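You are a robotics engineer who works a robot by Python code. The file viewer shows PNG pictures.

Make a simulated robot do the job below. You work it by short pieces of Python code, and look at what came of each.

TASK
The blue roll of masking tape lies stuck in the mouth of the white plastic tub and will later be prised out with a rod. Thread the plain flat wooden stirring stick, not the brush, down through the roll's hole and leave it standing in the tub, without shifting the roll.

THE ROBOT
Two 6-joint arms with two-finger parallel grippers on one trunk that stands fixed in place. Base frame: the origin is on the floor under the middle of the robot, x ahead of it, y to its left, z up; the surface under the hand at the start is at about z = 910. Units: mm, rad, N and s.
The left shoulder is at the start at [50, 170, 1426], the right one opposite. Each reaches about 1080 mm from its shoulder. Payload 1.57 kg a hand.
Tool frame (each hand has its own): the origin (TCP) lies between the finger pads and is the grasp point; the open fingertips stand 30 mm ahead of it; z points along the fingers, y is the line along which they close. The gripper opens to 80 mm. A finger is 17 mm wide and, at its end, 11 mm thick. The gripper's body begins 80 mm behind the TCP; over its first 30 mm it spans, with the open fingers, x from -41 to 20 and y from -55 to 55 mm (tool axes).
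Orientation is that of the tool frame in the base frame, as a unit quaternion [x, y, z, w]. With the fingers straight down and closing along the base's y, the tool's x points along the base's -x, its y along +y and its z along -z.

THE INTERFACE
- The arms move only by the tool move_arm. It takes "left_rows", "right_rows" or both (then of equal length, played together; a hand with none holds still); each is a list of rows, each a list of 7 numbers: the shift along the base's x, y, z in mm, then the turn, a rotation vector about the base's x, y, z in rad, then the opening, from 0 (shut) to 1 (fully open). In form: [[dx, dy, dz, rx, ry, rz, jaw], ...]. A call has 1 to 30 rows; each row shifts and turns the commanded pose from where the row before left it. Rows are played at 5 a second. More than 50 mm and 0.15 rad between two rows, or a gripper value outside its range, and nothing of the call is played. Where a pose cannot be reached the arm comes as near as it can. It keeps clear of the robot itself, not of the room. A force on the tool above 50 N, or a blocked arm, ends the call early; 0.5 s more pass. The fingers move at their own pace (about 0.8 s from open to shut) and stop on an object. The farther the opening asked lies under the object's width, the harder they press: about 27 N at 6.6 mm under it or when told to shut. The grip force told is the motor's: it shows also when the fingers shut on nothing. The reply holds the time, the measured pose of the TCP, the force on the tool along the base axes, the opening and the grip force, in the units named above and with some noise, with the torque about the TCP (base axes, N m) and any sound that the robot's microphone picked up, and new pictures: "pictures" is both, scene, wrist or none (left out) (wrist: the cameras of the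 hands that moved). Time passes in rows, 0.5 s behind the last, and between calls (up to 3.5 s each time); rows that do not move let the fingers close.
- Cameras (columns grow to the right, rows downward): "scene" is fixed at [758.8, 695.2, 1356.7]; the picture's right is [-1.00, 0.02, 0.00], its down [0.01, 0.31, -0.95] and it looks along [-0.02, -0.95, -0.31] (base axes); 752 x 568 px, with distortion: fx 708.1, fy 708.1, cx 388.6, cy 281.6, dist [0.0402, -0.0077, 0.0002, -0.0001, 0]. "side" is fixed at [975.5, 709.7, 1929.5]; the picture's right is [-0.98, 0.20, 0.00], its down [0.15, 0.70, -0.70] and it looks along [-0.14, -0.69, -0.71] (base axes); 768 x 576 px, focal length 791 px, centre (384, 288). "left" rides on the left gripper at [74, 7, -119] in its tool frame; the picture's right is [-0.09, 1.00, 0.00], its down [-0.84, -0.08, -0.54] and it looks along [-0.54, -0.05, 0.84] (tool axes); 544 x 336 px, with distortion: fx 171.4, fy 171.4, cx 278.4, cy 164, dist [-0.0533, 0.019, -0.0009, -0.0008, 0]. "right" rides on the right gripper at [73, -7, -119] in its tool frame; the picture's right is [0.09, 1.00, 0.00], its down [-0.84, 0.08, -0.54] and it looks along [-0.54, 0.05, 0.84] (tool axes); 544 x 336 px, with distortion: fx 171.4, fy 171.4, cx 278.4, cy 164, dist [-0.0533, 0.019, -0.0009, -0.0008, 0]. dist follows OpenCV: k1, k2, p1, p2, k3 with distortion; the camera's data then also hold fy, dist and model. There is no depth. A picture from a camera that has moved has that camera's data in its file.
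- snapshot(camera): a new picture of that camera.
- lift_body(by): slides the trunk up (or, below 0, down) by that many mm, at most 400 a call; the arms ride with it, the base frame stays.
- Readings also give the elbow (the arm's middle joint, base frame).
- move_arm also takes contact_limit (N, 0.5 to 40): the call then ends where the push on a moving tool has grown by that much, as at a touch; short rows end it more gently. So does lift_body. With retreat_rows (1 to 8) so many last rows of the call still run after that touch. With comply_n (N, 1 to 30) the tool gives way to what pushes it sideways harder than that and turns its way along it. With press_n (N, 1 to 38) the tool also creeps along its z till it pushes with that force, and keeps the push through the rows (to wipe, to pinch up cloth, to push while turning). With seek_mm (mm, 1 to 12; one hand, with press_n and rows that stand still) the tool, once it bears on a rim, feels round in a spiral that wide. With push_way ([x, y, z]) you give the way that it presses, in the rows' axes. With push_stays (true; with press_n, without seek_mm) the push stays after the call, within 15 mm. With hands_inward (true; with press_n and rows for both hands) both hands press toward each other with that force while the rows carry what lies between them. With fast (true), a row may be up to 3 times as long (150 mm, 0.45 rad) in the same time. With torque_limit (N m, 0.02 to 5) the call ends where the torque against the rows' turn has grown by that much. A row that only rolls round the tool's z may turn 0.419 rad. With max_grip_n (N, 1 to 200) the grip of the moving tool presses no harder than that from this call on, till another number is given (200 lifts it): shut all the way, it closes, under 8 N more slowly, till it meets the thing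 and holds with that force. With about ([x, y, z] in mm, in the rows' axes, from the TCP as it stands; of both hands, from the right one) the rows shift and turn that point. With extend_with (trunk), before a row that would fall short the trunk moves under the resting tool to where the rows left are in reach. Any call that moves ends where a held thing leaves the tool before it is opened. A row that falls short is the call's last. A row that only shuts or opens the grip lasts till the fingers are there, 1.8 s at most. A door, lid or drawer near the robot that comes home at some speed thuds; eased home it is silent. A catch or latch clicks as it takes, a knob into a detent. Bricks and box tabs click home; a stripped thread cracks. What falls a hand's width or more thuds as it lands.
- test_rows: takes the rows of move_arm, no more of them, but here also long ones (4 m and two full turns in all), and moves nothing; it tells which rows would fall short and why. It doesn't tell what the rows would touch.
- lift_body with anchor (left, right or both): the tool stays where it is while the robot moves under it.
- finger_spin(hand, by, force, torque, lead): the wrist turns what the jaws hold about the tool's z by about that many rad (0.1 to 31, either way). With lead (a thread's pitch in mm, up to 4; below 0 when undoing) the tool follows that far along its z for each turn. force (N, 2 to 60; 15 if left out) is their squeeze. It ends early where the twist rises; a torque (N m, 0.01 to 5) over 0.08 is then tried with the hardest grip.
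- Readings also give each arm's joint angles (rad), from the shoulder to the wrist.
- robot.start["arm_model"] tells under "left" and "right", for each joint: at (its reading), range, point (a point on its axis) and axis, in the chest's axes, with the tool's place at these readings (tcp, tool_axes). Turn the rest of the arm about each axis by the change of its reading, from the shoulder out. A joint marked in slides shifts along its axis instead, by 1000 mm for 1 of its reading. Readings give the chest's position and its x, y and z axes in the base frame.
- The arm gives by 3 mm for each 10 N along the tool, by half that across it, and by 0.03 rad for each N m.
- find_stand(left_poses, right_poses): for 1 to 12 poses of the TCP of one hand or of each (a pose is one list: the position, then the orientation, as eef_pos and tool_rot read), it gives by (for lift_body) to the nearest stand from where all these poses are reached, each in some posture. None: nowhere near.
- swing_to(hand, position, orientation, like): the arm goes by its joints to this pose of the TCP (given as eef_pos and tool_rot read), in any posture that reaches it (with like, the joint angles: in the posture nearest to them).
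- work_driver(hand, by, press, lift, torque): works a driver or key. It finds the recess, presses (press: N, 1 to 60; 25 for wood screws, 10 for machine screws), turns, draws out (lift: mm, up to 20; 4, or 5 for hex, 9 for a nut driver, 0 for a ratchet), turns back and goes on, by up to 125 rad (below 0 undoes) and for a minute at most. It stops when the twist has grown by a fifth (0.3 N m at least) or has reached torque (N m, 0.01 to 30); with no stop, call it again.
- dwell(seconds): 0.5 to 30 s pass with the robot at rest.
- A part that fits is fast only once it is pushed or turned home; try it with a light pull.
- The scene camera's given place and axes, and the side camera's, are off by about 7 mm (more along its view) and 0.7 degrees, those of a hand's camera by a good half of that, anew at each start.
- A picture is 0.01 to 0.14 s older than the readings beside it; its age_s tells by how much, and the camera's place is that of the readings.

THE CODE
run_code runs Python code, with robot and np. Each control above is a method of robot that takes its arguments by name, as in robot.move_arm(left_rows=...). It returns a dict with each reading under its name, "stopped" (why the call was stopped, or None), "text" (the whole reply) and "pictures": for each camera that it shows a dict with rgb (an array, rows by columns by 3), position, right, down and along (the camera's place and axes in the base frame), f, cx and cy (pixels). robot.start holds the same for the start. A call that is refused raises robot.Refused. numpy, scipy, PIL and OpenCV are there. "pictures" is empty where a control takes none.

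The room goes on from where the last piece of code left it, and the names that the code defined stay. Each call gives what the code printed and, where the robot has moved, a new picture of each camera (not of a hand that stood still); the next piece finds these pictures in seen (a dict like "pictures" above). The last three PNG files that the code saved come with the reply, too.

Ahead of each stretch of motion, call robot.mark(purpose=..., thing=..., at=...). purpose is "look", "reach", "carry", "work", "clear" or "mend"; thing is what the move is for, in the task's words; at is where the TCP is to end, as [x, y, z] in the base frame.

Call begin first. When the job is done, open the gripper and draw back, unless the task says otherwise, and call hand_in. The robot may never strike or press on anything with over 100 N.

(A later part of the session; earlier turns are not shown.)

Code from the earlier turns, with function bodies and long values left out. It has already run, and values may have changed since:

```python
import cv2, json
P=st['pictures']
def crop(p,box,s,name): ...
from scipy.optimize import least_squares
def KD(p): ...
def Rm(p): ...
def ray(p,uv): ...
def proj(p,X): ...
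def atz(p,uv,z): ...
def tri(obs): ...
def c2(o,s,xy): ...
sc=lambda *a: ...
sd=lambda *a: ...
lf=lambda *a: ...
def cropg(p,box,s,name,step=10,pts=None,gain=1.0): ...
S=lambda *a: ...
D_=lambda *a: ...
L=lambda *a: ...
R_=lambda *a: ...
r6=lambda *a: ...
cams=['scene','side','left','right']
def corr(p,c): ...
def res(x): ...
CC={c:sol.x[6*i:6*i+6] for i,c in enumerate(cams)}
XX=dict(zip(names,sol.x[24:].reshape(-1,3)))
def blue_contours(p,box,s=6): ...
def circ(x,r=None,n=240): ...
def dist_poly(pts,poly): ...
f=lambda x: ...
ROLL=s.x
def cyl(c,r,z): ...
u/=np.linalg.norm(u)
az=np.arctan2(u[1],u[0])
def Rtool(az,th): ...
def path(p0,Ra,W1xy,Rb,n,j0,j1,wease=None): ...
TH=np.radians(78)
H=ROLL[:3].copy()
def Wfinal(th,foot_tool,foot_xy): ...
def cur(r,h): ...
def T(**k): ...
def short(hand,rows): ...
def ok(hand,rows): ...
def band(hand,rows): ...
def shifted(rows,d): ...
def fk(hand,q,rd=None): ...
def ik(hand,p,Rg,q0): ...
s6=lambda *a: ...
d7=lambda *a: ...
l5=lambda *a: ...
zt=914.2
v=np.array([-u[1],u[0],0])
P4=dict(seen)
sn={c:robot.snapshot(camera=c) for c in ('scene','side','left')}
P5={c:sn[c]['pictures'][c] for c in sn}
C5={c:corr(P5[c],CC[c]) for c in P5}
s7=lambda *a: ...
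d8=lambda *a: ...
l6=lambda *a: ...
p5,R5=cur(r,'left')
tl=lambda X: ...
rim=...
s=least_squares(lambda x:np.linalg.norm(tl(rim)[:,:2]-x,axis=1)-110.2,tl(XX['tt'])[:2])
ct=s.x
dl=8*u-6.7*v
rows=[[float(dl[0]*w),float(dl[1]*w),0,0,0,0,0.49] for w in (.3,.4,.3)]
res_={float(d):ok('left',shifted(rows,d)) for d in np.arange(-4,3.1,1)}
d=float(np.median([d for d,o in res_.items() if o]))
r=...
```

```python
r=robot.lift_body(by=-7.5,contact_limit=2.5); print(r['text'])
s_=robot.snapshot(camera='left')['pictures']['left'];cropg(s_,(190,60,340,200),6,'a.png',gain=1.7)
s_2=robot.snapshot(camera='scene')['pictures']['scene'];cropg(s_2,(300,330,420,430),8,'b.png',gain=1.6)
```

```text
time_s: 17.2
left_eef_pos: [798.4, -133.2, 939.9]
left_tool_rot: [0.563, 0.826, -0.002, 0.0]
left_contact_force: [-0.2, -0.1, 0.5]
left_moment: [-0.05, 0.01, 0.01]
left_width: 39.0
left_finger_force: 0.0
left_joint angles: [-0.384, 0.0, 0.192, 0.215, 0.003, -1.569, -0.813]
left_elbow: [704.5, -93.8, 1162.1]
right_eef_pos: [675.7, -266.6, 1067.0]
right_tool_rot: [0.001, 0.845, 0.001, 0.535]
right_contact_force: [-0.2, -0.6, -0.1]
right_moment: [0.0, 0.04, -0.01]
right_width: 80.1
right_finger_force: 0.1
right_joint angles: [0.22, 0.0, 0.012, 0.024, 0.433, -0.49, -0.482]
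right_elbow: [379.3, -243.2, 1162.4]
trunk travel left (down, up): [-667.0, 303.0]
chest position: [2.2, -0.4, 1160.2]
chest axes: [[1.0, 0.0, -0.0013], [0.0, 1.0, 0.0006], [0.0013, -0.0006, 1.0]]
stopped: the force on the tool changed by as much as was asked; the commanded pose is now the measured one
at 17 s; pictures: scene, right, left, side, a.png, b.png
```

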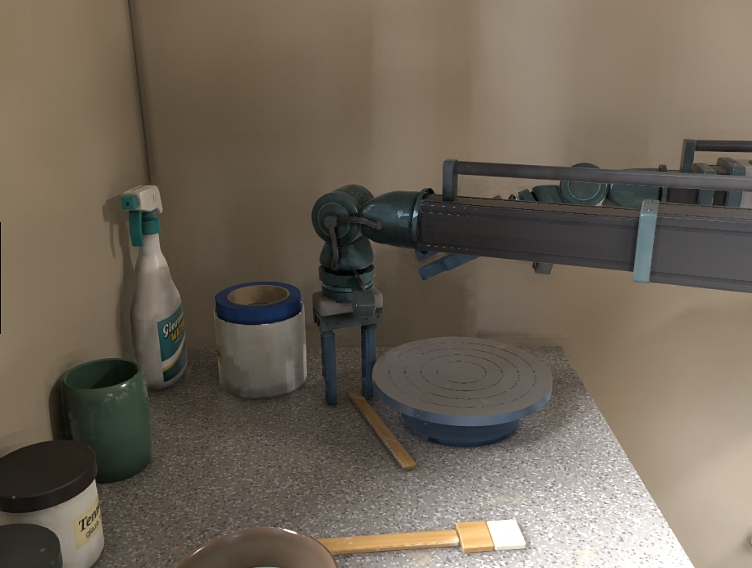

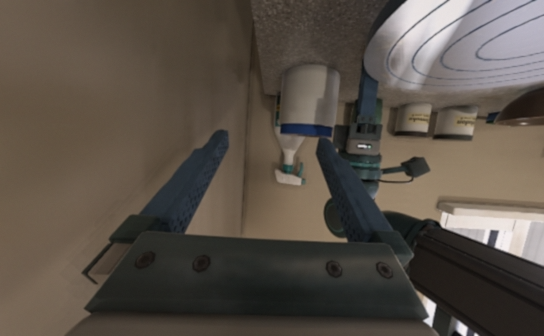

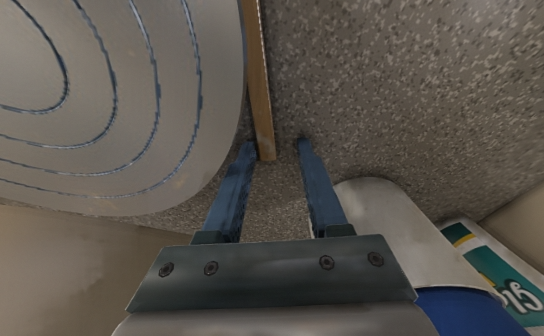

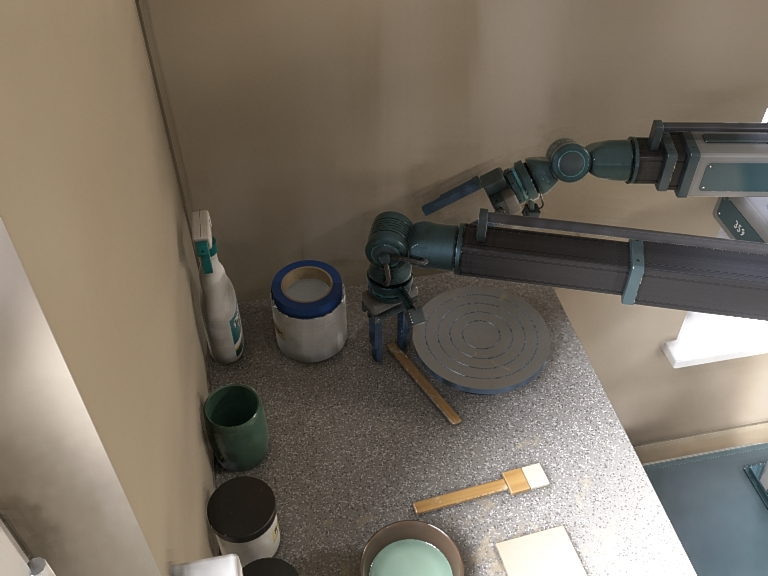

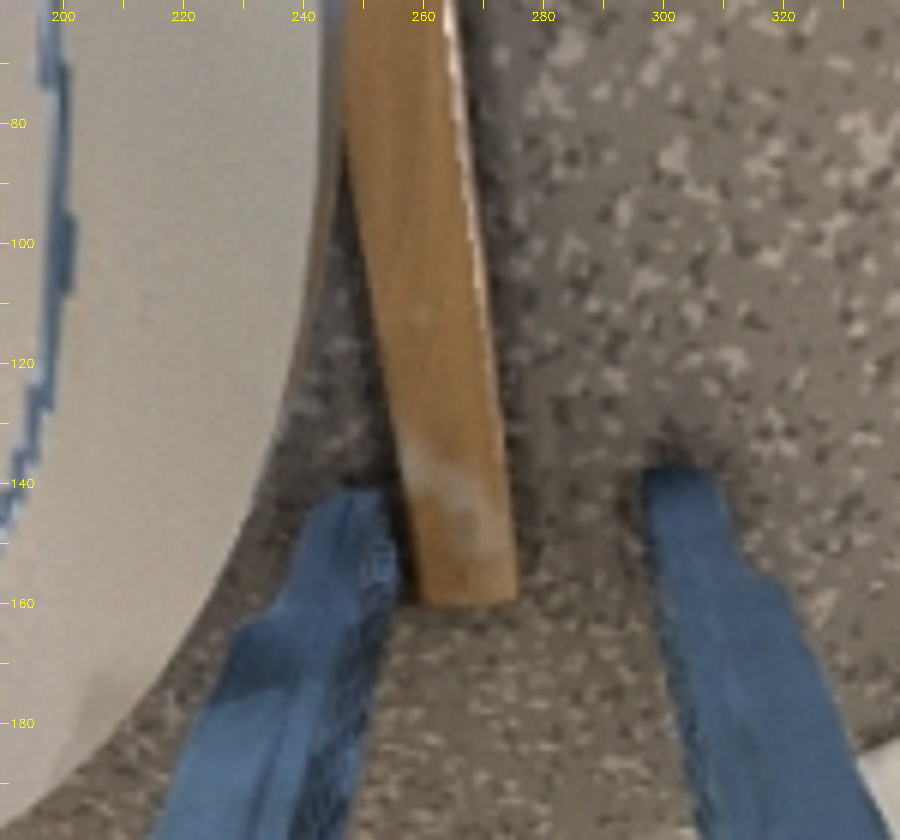

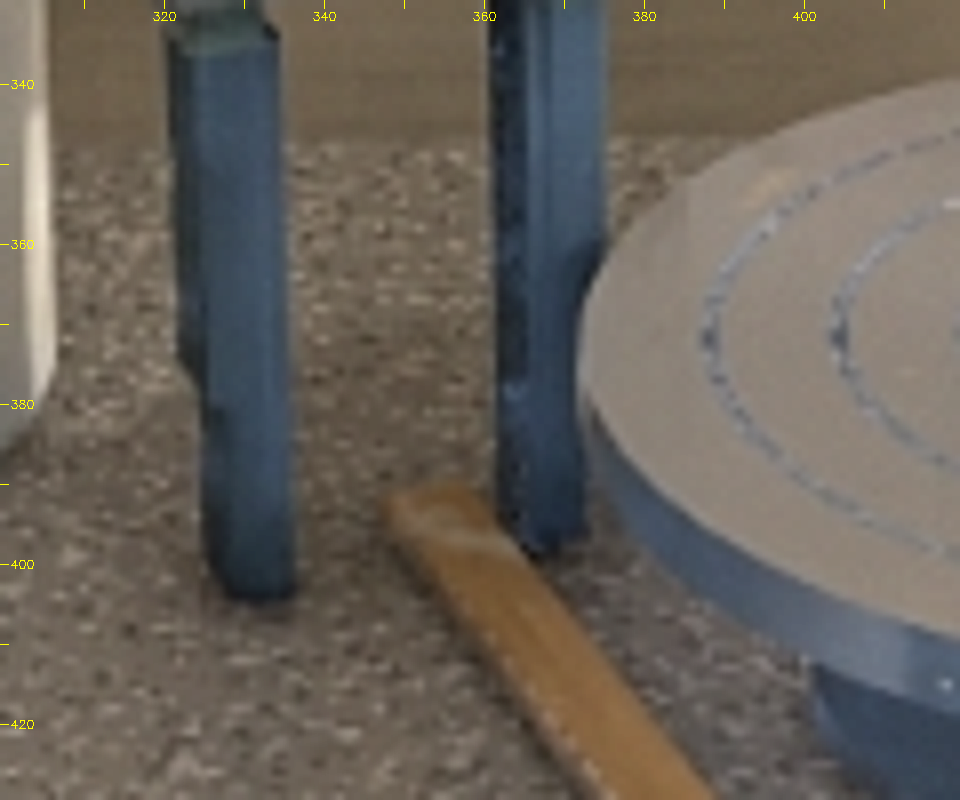

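```python
r=robot.move_arm(left_rows=[[0,0,0,0,0,0,0.0]],pictures="none"); print(r['text'])
if r['stopped'] is None and 10<r['left_width']<17:
    robot.mark(purpose="carry",thing="flat wooden stirring stick",at=[float(r['left_eef_pos'][0]),float(r['left_eef_pos'][1]),962.0])
    r=robot.lift_body(by=22.0); print(r['text'])
s_=robot.snapshot(camera='left')['pictures']['left'];cropg(s_,(190,0,340,200),5,'a.png',gain=1.7)
s_2=robot.snapshot(camera='scene')['pictures']['scene'];cropg(s_2,(300,340,440,490),7,'b.png',gain=1.6)
```

```text
time_s: 18.2
left_eef_pos: [798.4, -132.7, 940.0]
left_tool_rot: [0.562, 0.827, -0.002, 0.0]
left_contact_force: [0.3, -0.3, 1.8]
left_mean force: [0.23, -0.03, 1.31]
left_moment: [-0.02, -0.01, 0.01]
left_width: 14.9
left_finger_force: 27.3
left_joint angles: [-0.384, 0.0, 0.192, 0.215, 0.003, -1.571, -0.813]
left_elbow: [704.5, -93.8, 1162.1]
right_eef_pos: [675.7, -267.1, 1067.2]
right_tool_rot: [0.001, 0.845, 0.001, 0.535]
right_contact_force: [-0.3, -0.3, -0.2]
right_mean force: [0.07, -0.27, 0.21]
right_moment: [0.02, 0.03, 0.0]
right_width: 80.1
right_finger_force: 0.1
right_joint angles: [0.222, 0.0, 0.012, 0.024, 0.436, -0.49, -0.485]
right_elbow: [379.3, -243.2, 1162.4]
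left joints allow a turn about the tool's z of: [2.094, -3.665]
trunk travel left (down, up): [-667.0, 303.0]
chest position: [2.2, -0.3, 1160.2]
chest axes: [[1.0, 0.0001, -0.0013], [-0.0001, 1.0, 0.0005], [0.0013, -0.0005, 1.0]]
time_s: 19.2
left_eef_pos: [798.8, -133.5, 961.5]
left_tool_rot: [0.563, 0.826, -0.002, 0.0]
left_contact_force: [-0.8, -0.1, 0.0]
left_moment: [-0.01, -0.02, 0.0]
left_width: 14.9
left_finger_force: 26.8
left_joint angles: [-0.384, 0.0, 0.192, 0.215, 0.003, -1.571, -0.813]
left_elbow: [706.4, -95.9, 1183.6]
right_eef_pos: [676.5, -266.2, 1087.7]
right_tool_rot: [0.001, 0.845, 0.001, 0.535]
right_contact_force: [0.7, -0.8, -0.2]
right_moment: [0.01, 0.0, -0.01]
right_width: 80.1
right_finger_force: 0.1
right_joint angles: [0.222, 0.0, 0.012, 0.024, 0.435, -0.489, -0.483]
right_elbow: [378.0, -242.8, 1181.7]
trunk travel left (down, up): [-689.0, 281.0]
chest position: [1.8, -0.5, 1183.9]
chest axes: [[1.0, 0.0, -0.0014], [0.0, 1.0, 0.0006], [0.0014, -0.0006, 1.0]]
at 19 s; pictures: scene, right, left, side, a.png, b.png
```

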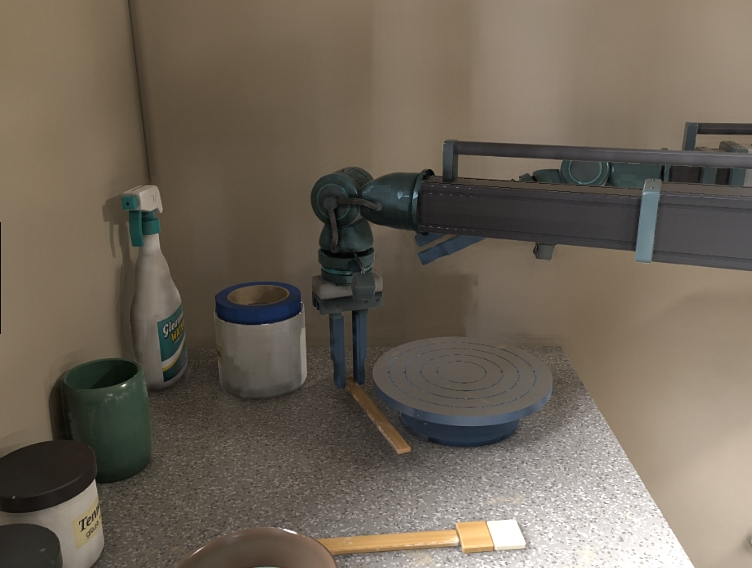

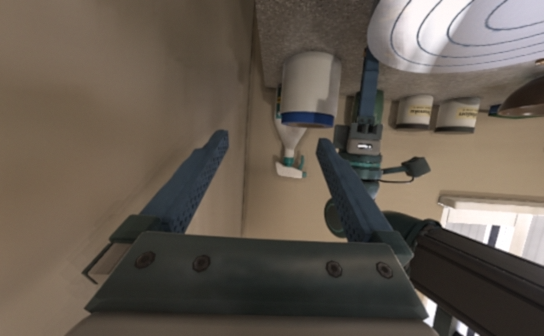

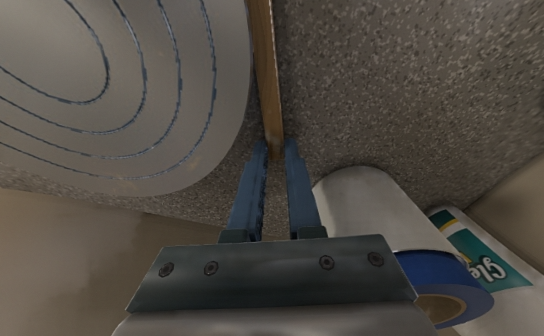

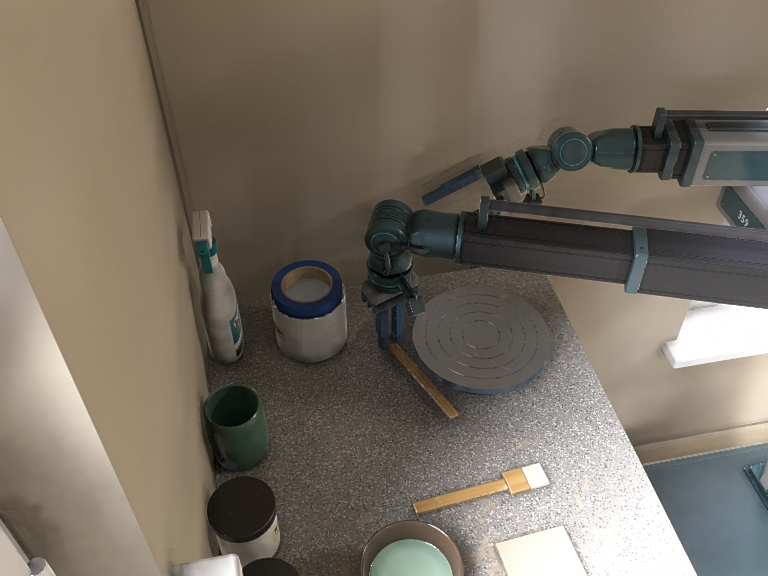

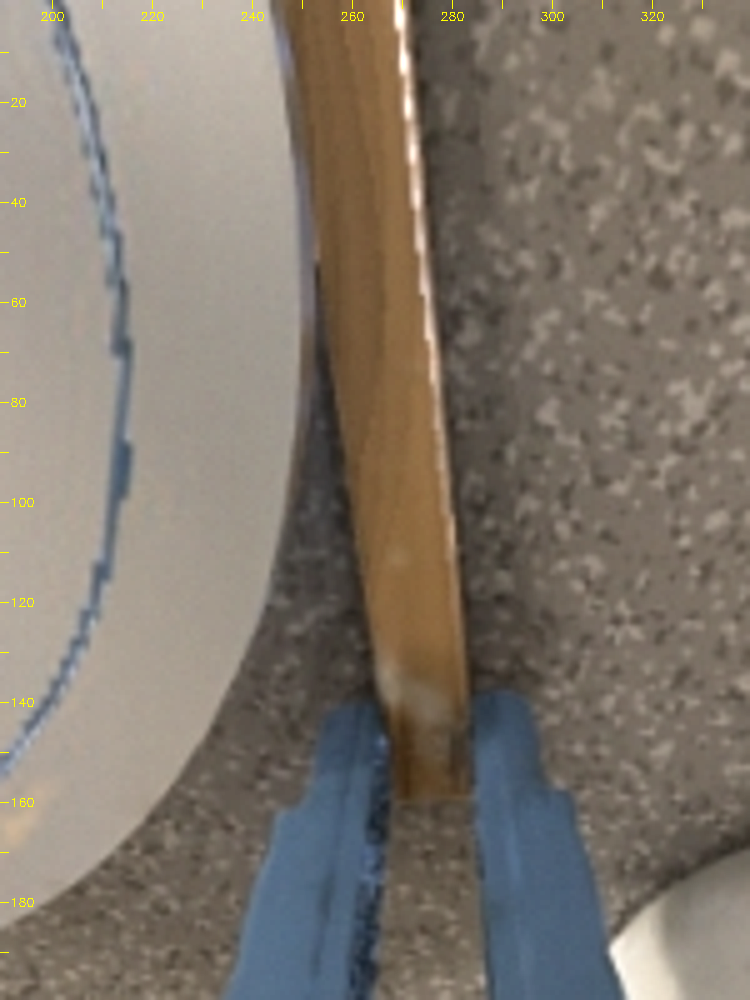

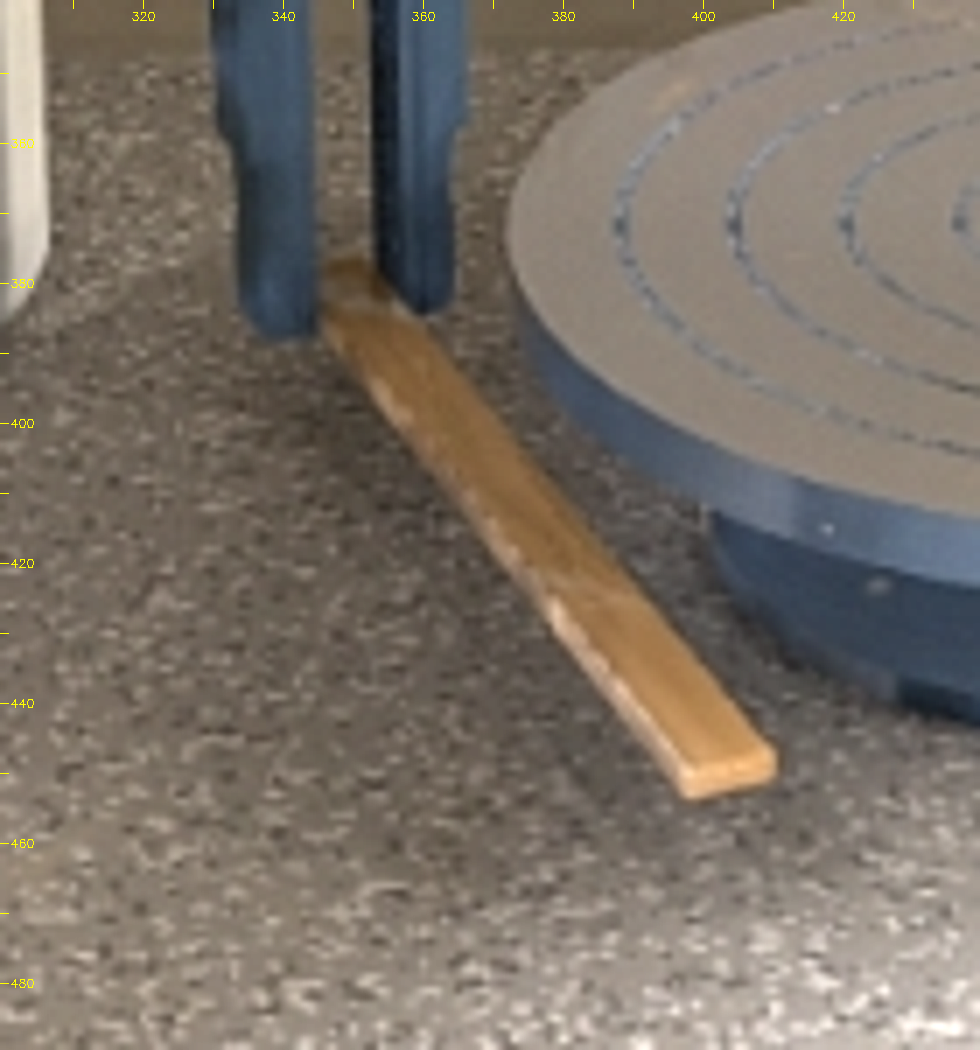

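```python
def window(rows,hand='left',rng=np.arange(-4,3.1,.5)):
    g=[float(d) for d in rng if ok(hand,shifted(rows,d))]; return g
dl=26*v-22*u
rows=[[float(dl[0]*w),float(dl[1]*w),0,0,0,0,0.0] for w in (.18,.32,.32,.18)]
g=window(rows);print(g)
p,_=cur(r,'left')
robot.mark(purpose="carry",thing="flat wooden stirring stick",at=[float(p[0]+dl[0]),float(p[1]+dl[1]),1105.0])
r=robot.move_arm(left_rows=shifted(rows,float(np.median(g))),pictures="none"); print(r['left_eef_pos'],r['left_contact_force'],r['left_width'],r['stopped'],'out of reach' in r['text'])
if r['stopped'] is None and (np.array(r['left_eef_pos'])-p)@v>15:
    r=robot.lift_body(by=145.0); print(r['text'])
```

```text
[-2.0, -1.5, -1.0, -0.5, 0.0, 0.5, 1.0, 1.5, 2.0]
[815.1, -102.3, 962.1] [0.7, 0.0, 0.2] 14.9 None False
time_s: 22.7
left_eef_pos: [816.5, -102.0, 1107.9]
left_tool_rot: [0.563, 0.826, -0.002, 0.0]
left_contact_force: [-0.6, -0.2, -0.3]
left_moment: [-0.02, -0.01, 0.02]
left_width: 14.9
left_finger_force: 27.4
left_joint angles: [-0.34, 0.0, 0.195, 0.216, 0.003, -1.571, -0.855]
left_elbow: [722.9, -71.2, 1327.7]
right_eef_pos: [676.1, -266.2, 1232.6]
right_tool_rot: [0.001, 0.845, 0.0, 0.535]
right_contact_force: [-0.2, 0.3, 0.1]
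right_moment: [0.0, 0.0, 0.02]
right_width: 80.1
right_finger_force: 0.0
right_joint angles: [0.222, 0.0, 0.012, 0.024, 0.436, -0.49, -0.485]
right_elbow: [378.5, -243.6, 1331.1]
trunk travel left (down, up): [-834.0, 136.0]
chest position: [2.0, -1.1, 1328.0]
chest axes: [[1.0, 0.0, -0.0015], [0.0, 1.0, 0.0006], [0.0015, -0.0006, 1.0]]
at 23 s; pictures: scene, right, left, side
```

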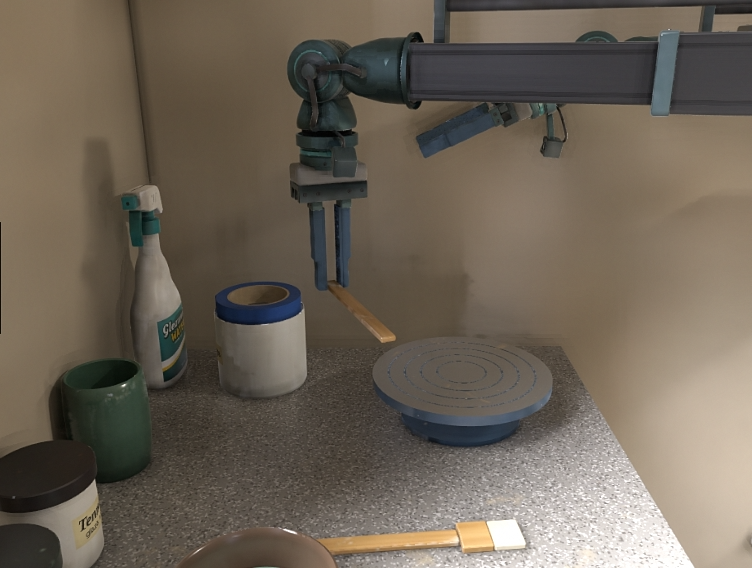

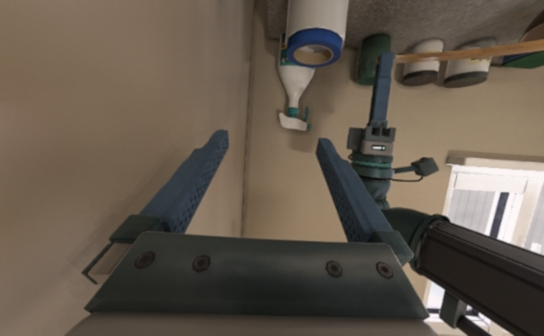

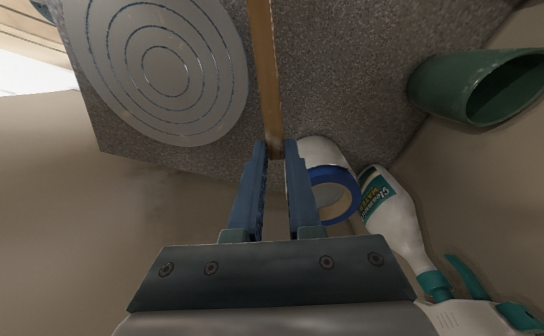

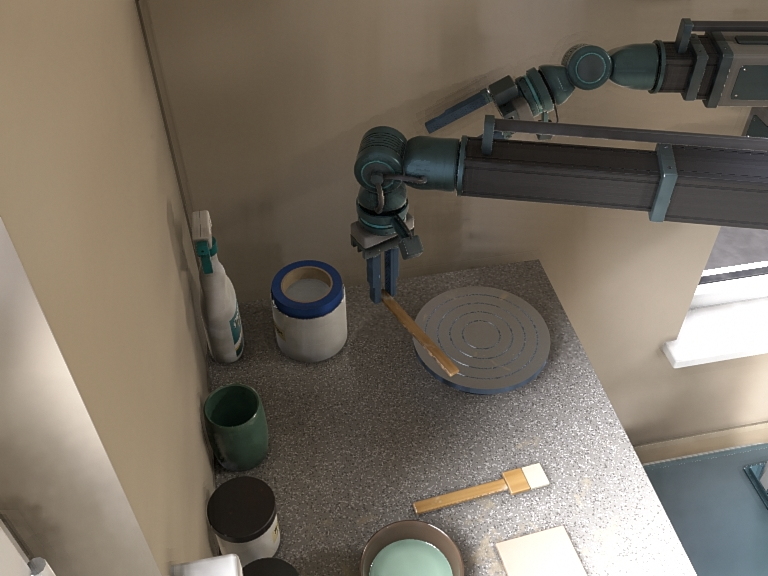

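```python
P6=dict(seen);C6={c:corr(P6[c],CC[c]) for c in cams}
p6,R6=cur(r,'left')
pred=[p6+R6.apply([x,y,25.5]) for x in (177,-12) for y in (7.5,-7.5)]
cropg(P6['scene'],(300,250,420,360),8,'a.png',gain=1.4,pts=proj(C6['scene'],pred))
cropg(P6['side'],(360,275,475,390),8,'b.png',gain=1.4,pts=proj(C6['side'],pred))
FOOT=np.array([177,0,27.5])
Wf=Wfinal(TH,FOOT,(H+4*u)[:2]);print(Wf)
def we(t): t=min(1,t/0.75); return t*t*(3-2*t)
l2,lp2=path(p6,R6,Wf[:2],Rtool(az,TH),16,0,0,wease=we)
print(np.abs(np.array(l2)).max(0))
for p,Ri in lp2:
    f_=p+Ri.apply(FOOT);print(p.round(),f_.round(),'to tub axis',np.linalg.norm((f_-H)[:2]).round(),'to turntable',np.linalg.norm((f_-XX['tt'])[:2]).round())
print(window(l2))
qf,pf=ik('left',lp2[-1][0],lp2[-1][1],[-0.2,0,0.2,0.22,-1.2,-1.0,0.2]);print(qf,pf)
q0=np.array(r['left_joint angles'])
for t in np.linspace(0,1,11):
    p,Ri=fk('left',q0+(qf-q0)*t);f_=p+Ri.apply(FOOT);print(t.round(1),f_.round(),np.linalg.norm((f_-H)[:2]).round())
```

```text
[848.184  -9.388 224.59 ]
[12.581 10.734 21.087  0.118  0.046  0.     0.   ]
[ 818. -103. 1108.] [ 754.   61. 1077.] to tub axis 308.0 to turntable 179.0
[ 824. -107. 1108.] [ 759.   56. 1070.] to tub axis 300.0 to turntable 178.0
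[ 831. -113. 1110.] [ 768.   47. 1060.] to tub axis 288.0 to turntable 177.0
[ 842. -121. 1113.] [ 780.   34. 1048.] to tub axis 271.0 to turntable 175.0
[ 853. -131. 1119.] [ 795.   18. 1038.] to tub axis 249.0 to turntable 175.0
[ 866. -141. 1128.] [ 811.   -3. 1029.] to tub axis 224.0 to turntable 177.0
[ 878. -152. 1141.] [ 829.  -26. 1024.] to tub axis 195.0 to turntable 183.0
[ 890. -162. 1157.] [ 846.  -51. 1024.] to tub axis 164.0 to turntable 193.0
[ 901. -172. 1176.] [ 864.  -77. 1029.] to tub axis 133.0 to turntable 207.0
[ 910. -181. 1197.] [ 879. -103. 1038.] to tub axis 103.0 to turntable 222.0
[ 917. -189. 1218.] [ 893. -128. 1051.] to tub axis 74.0 to turntable 239.0
[ 921. -196. 1238.] [ 904. -152. 1065.] to tub axis 48.0 to turntable 254.0
[ 924. -203. 1256.] [ 912. -173. 1079.] to tub axis 26.0 to turntable 268.0
[ 925. -207. 1270.] [ 918. -188. 1092.] to tub axis 9.0 to turntable 278.0
[ 926. -209. 1279.] [ 922. -197. 1100.] to tub axis 1.0 to turntable 285.0
[ 926. -210. 1282.] [ 923. -201. 1103.] to tub axis 4.0 to turntable 287.0
[-3.0, -1.5, -1.0, -0.5, 0.0, 0.5, 1.0, 1.5, 2.0, 2.5]
[-0.22   0.     0.199  0.219  1.321 -0.993 -1.432] [ 926.457 -209.84  1282.988]
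0.0 [ 749.   63. 1081.] 311.0
0.1 [ 763.   37. 1059.] 282.0
0.2 [ 777.    8. 1042.] 251.0
0.3 [ 792.  -23. 1031.] 217.0
0.4 [ 808.  -55. 1025.] 182.0
0.5 [ 824.  -86. 1026.] 147.0
0.6 [ 842. -116. 1033.] 113.0
0.7 [ 860. -144. 1044.] 81.0
0.8 [ 880. -167. 1061.] 51.0
0.9 [ 901. -187. 1081.] 23.0
1.0 [ 923. -201. 1104.] 4.0
at 23 s; pictures: scene, side, a.png, b.png
```

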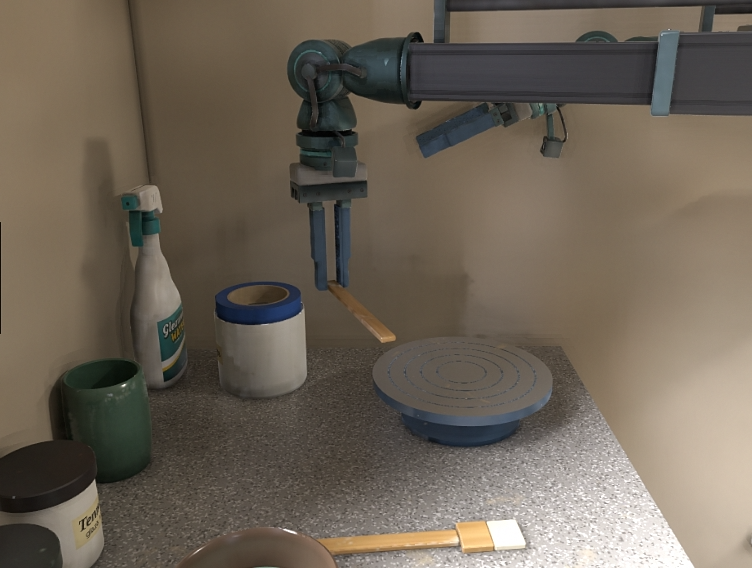

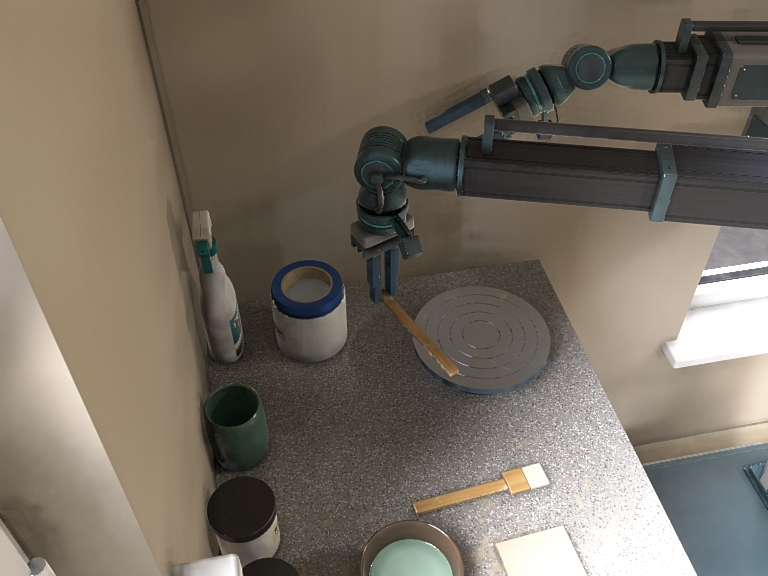

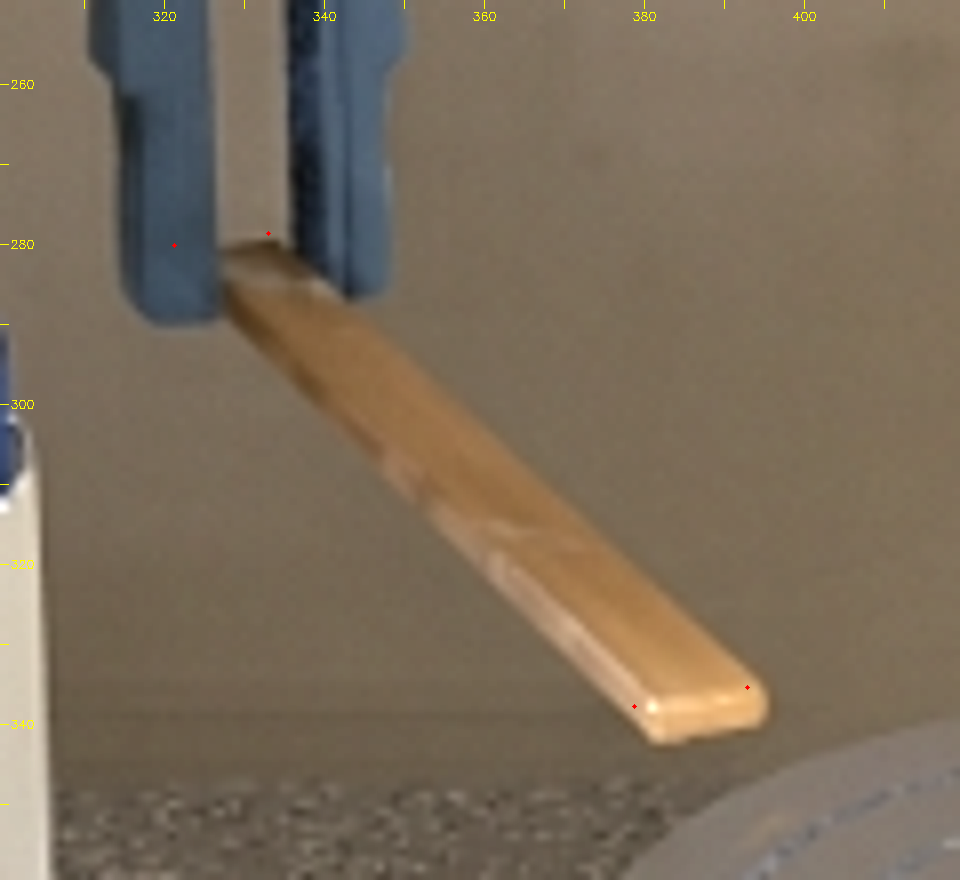

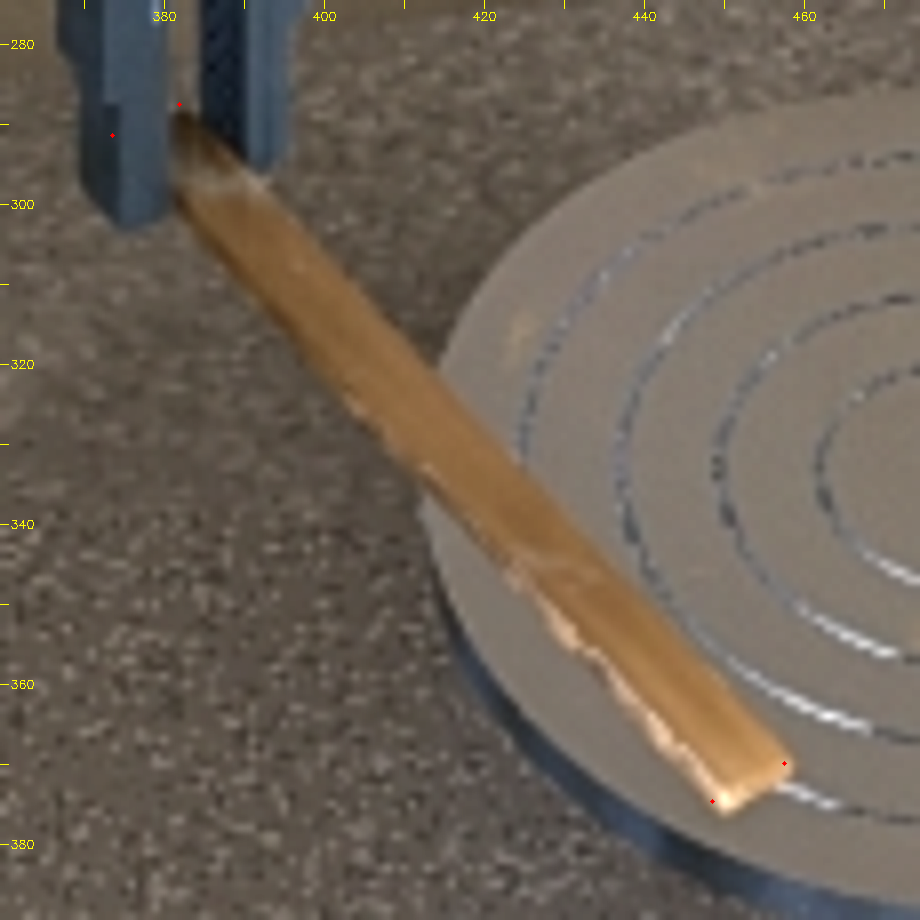

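```python
robot.mark(purpose="carry",thing="flat wooden stirring stick",at=[float(x) for x in lp2[-1][0]])
r=robot.move_arm(left_rows=shifted(l2,0.5),pictures="none"); print(r['text'])
p7,R7=cur(r,'left');print('foot',p7+R7.apply(FOOT))
P7={c:robot.snapshot(camera=c)['pictures'][c] for c in ('scene','side','right')};C7={c:corr(P7[c],CC[c]) for c in P7}
pred=np.vstack([[p7+R7.apply([x,y,25.5]) for x in (177,-12) for y in (7.5,-7.5)],circ(ROLL,39,24)])
cropg(P7['scene'],(190,60,350,340),4,'a.png',gain=1.5,pts=proj(C7['scene'],pred))
cropg(P7['side'],(240,120,380,330),5,'b.png',gain=1.5,pts=proj(C7['side'],pred))
cropg(P7['right'],(260,0,400,170),6,'c.png',gain=1.3,pts=proj(C7['right'],pred))
```

```text
time_s: 26.2
left_eef_pos: [925.9, -211.0, 1281.2]
left_tool_rot: [0.438, 0.642, -0.355, 0.52]
left_contact_force: [0.1, 0.0, -0.2]
left_moment: [0.01, 0.01, 0.0]
left_width: 14.9
left_finger_force: 26.8
left_joint angles: [-0.222, 0.0, 0.199, 0.218, 1.319, -0.991, -1.433]
left_elbow: [748.8, 13.2, 1329.3]
right_eef_pos: [675.9, -266.1, 1232.8]
right_tool_rot: [0.001, 0.845, 0.001, 0.535]
right_contact_force: [0.0, 0.4, -0.3]
right_moment: [0.0, 0.01, 0.01]
right_width: 80.1
right_finger_force: 0.1
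right_joint angles: [0.222, 0.0, 0.012, 0.024, 0.436, -0.489, -0.485]
right_elbow: [378.2, -246.2, 1327.7]
left joints allow a turn about the tool's z of: [1.571, -4.363]
trunk travel left (down, up): [-834.0, 136.0]
chest position: [1.9, -0.9, 1328.0]
chest axes: [[1.0, 0.0, -0.0015], [0.0, 1.0, 0.0005], [0.0015, -0.0005, 1.0]]
foot [ 922.269 -201.871 1102.346]
at 26 s; pictures: scene, left, side, a.png, b.png, c.png
```

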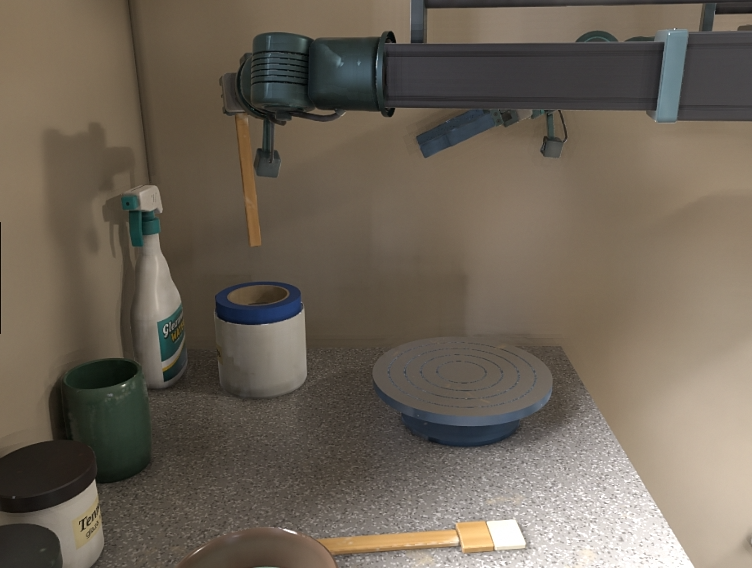

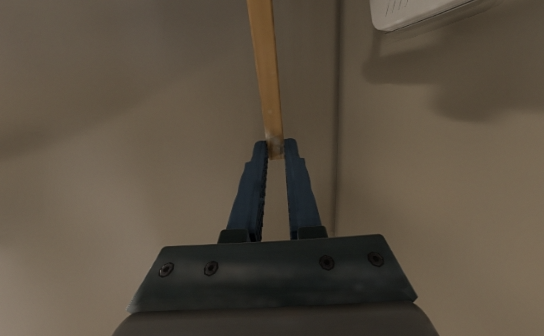

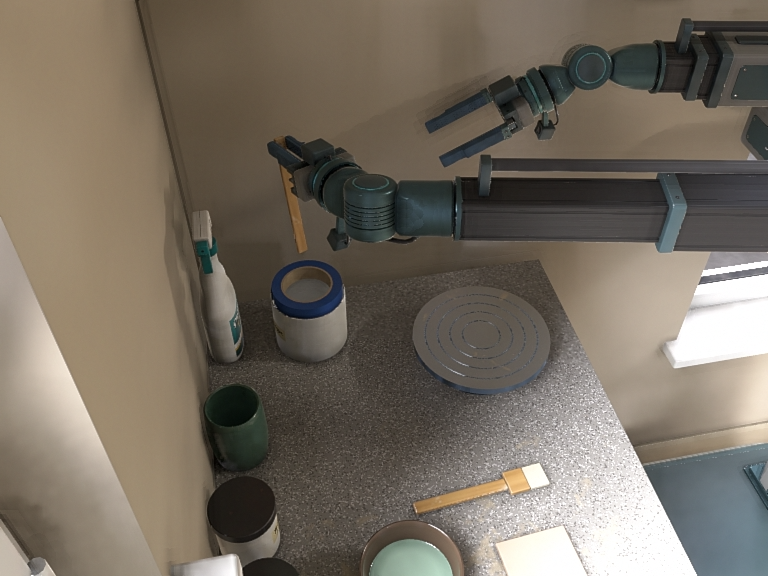

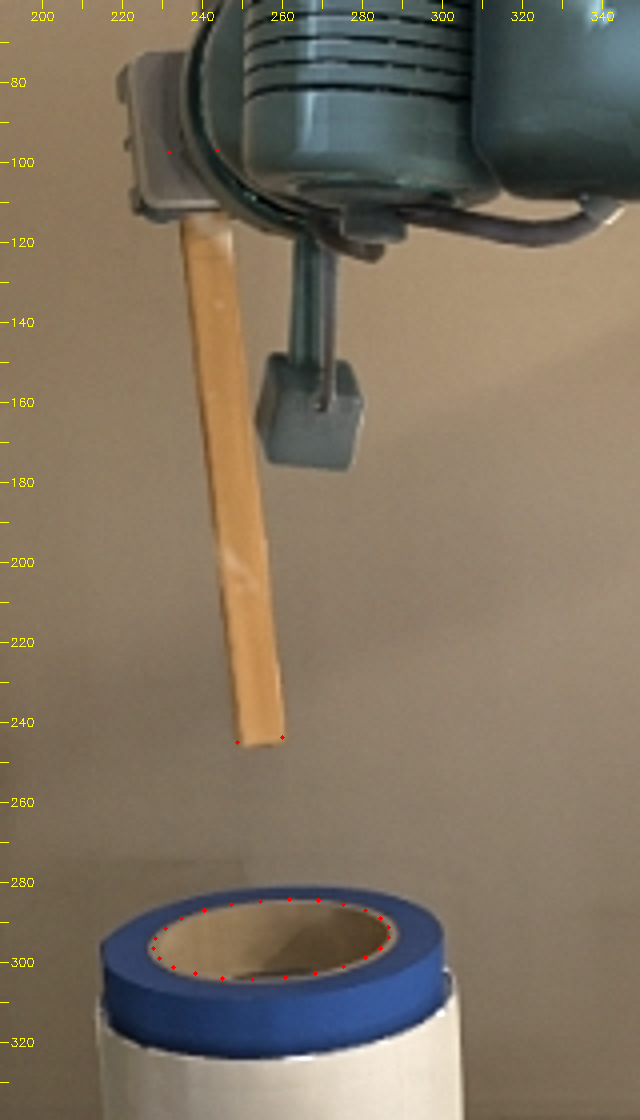

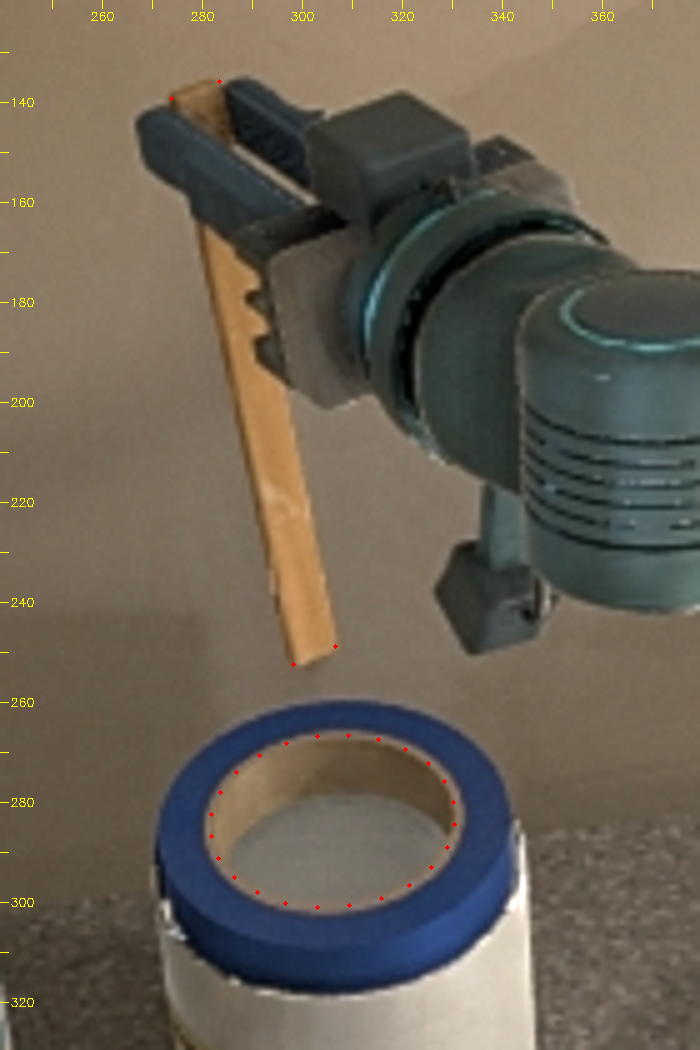

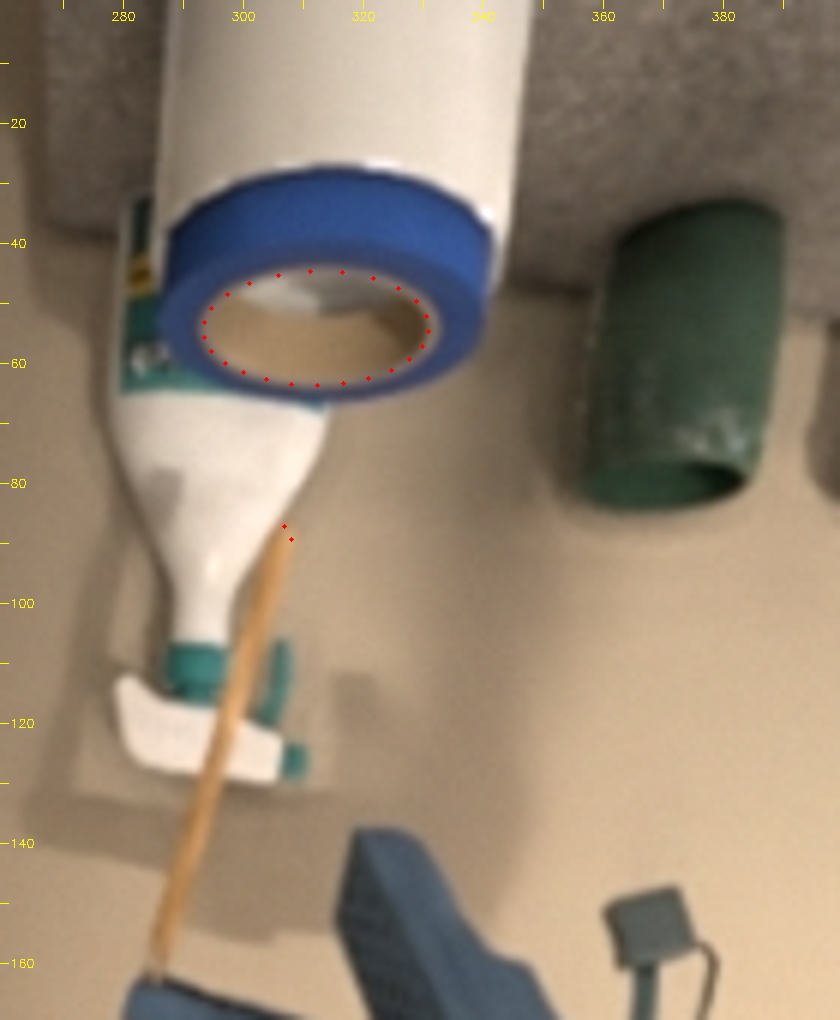

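```python
robot.mark(purpose="carry",thing="flat wooden stirring stick",at=[float(p7[0]),float(p7[1]),1092.0])
r=robot.lift_body(by=-58.0); print(r['left_eef_pos'],r['left_contact_force'],r['stopped'])
def roll_shift(Pn):
    out={}
    for c,b in (('side',(268,290,350,365)),('scene',(210,300,312,400))):
        A=P[c]['rgb'][b[1]:b[3],b[0]:b[2]].mean(2).astype(np.float32);B=Pn[c]['rgb'][b[1]:b[3],b[0]:b[2]].mean(2).astype(np.float32)
        out[c]=cv2.phaseCorrelate(A,B)
    return out
def look():
    Pn={c:robot.snapshot(camera=c)['pictures'][c] for c in ('scene','side','right')};Cn={c:corr(Pn[c],CC[c]) for c in Pn}
    p,Rq=cur(r,'left');print('foot',p+Rq.apply(FOOT))
    pred=np.vstack([[p+Rq.apply([x,y,25.5]) for x in (177,-12) for y in (7.5,-7.5)],circ(ROLL,39,24)])
    cropg(Pn['scene'],(190,190,330,410),5,'a.png',gain=1.5,pts=proj(Cn['scene'],pred))
    cropg(Pn['side'],(245,190,375,375),6,'b.png',gain=1.5,pts=proj(Cn['side'],pred))
    cropg(Pn['right'],(255,10,385,190),6,'c.png',gain=1.3,pts=proj(Cn['right'],pred))
    print(roll_shift(Pn));return Pn
P8=look()
```

```text
[925.6, -210.3, 1222.7] [0.1, 0.1, -0.3] None
foot [ 921.884 -200.821 1043.866]
{'side': ((0.09871488215269153, 0.5562508596328541), 0.9852038125638608), 'scene': ((0.010775225945067746, 0.06795267316407916), 0.9815439832652056)}
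at 27 s; pictures: scene, right, left, side, a.png, b.png, c.png
```

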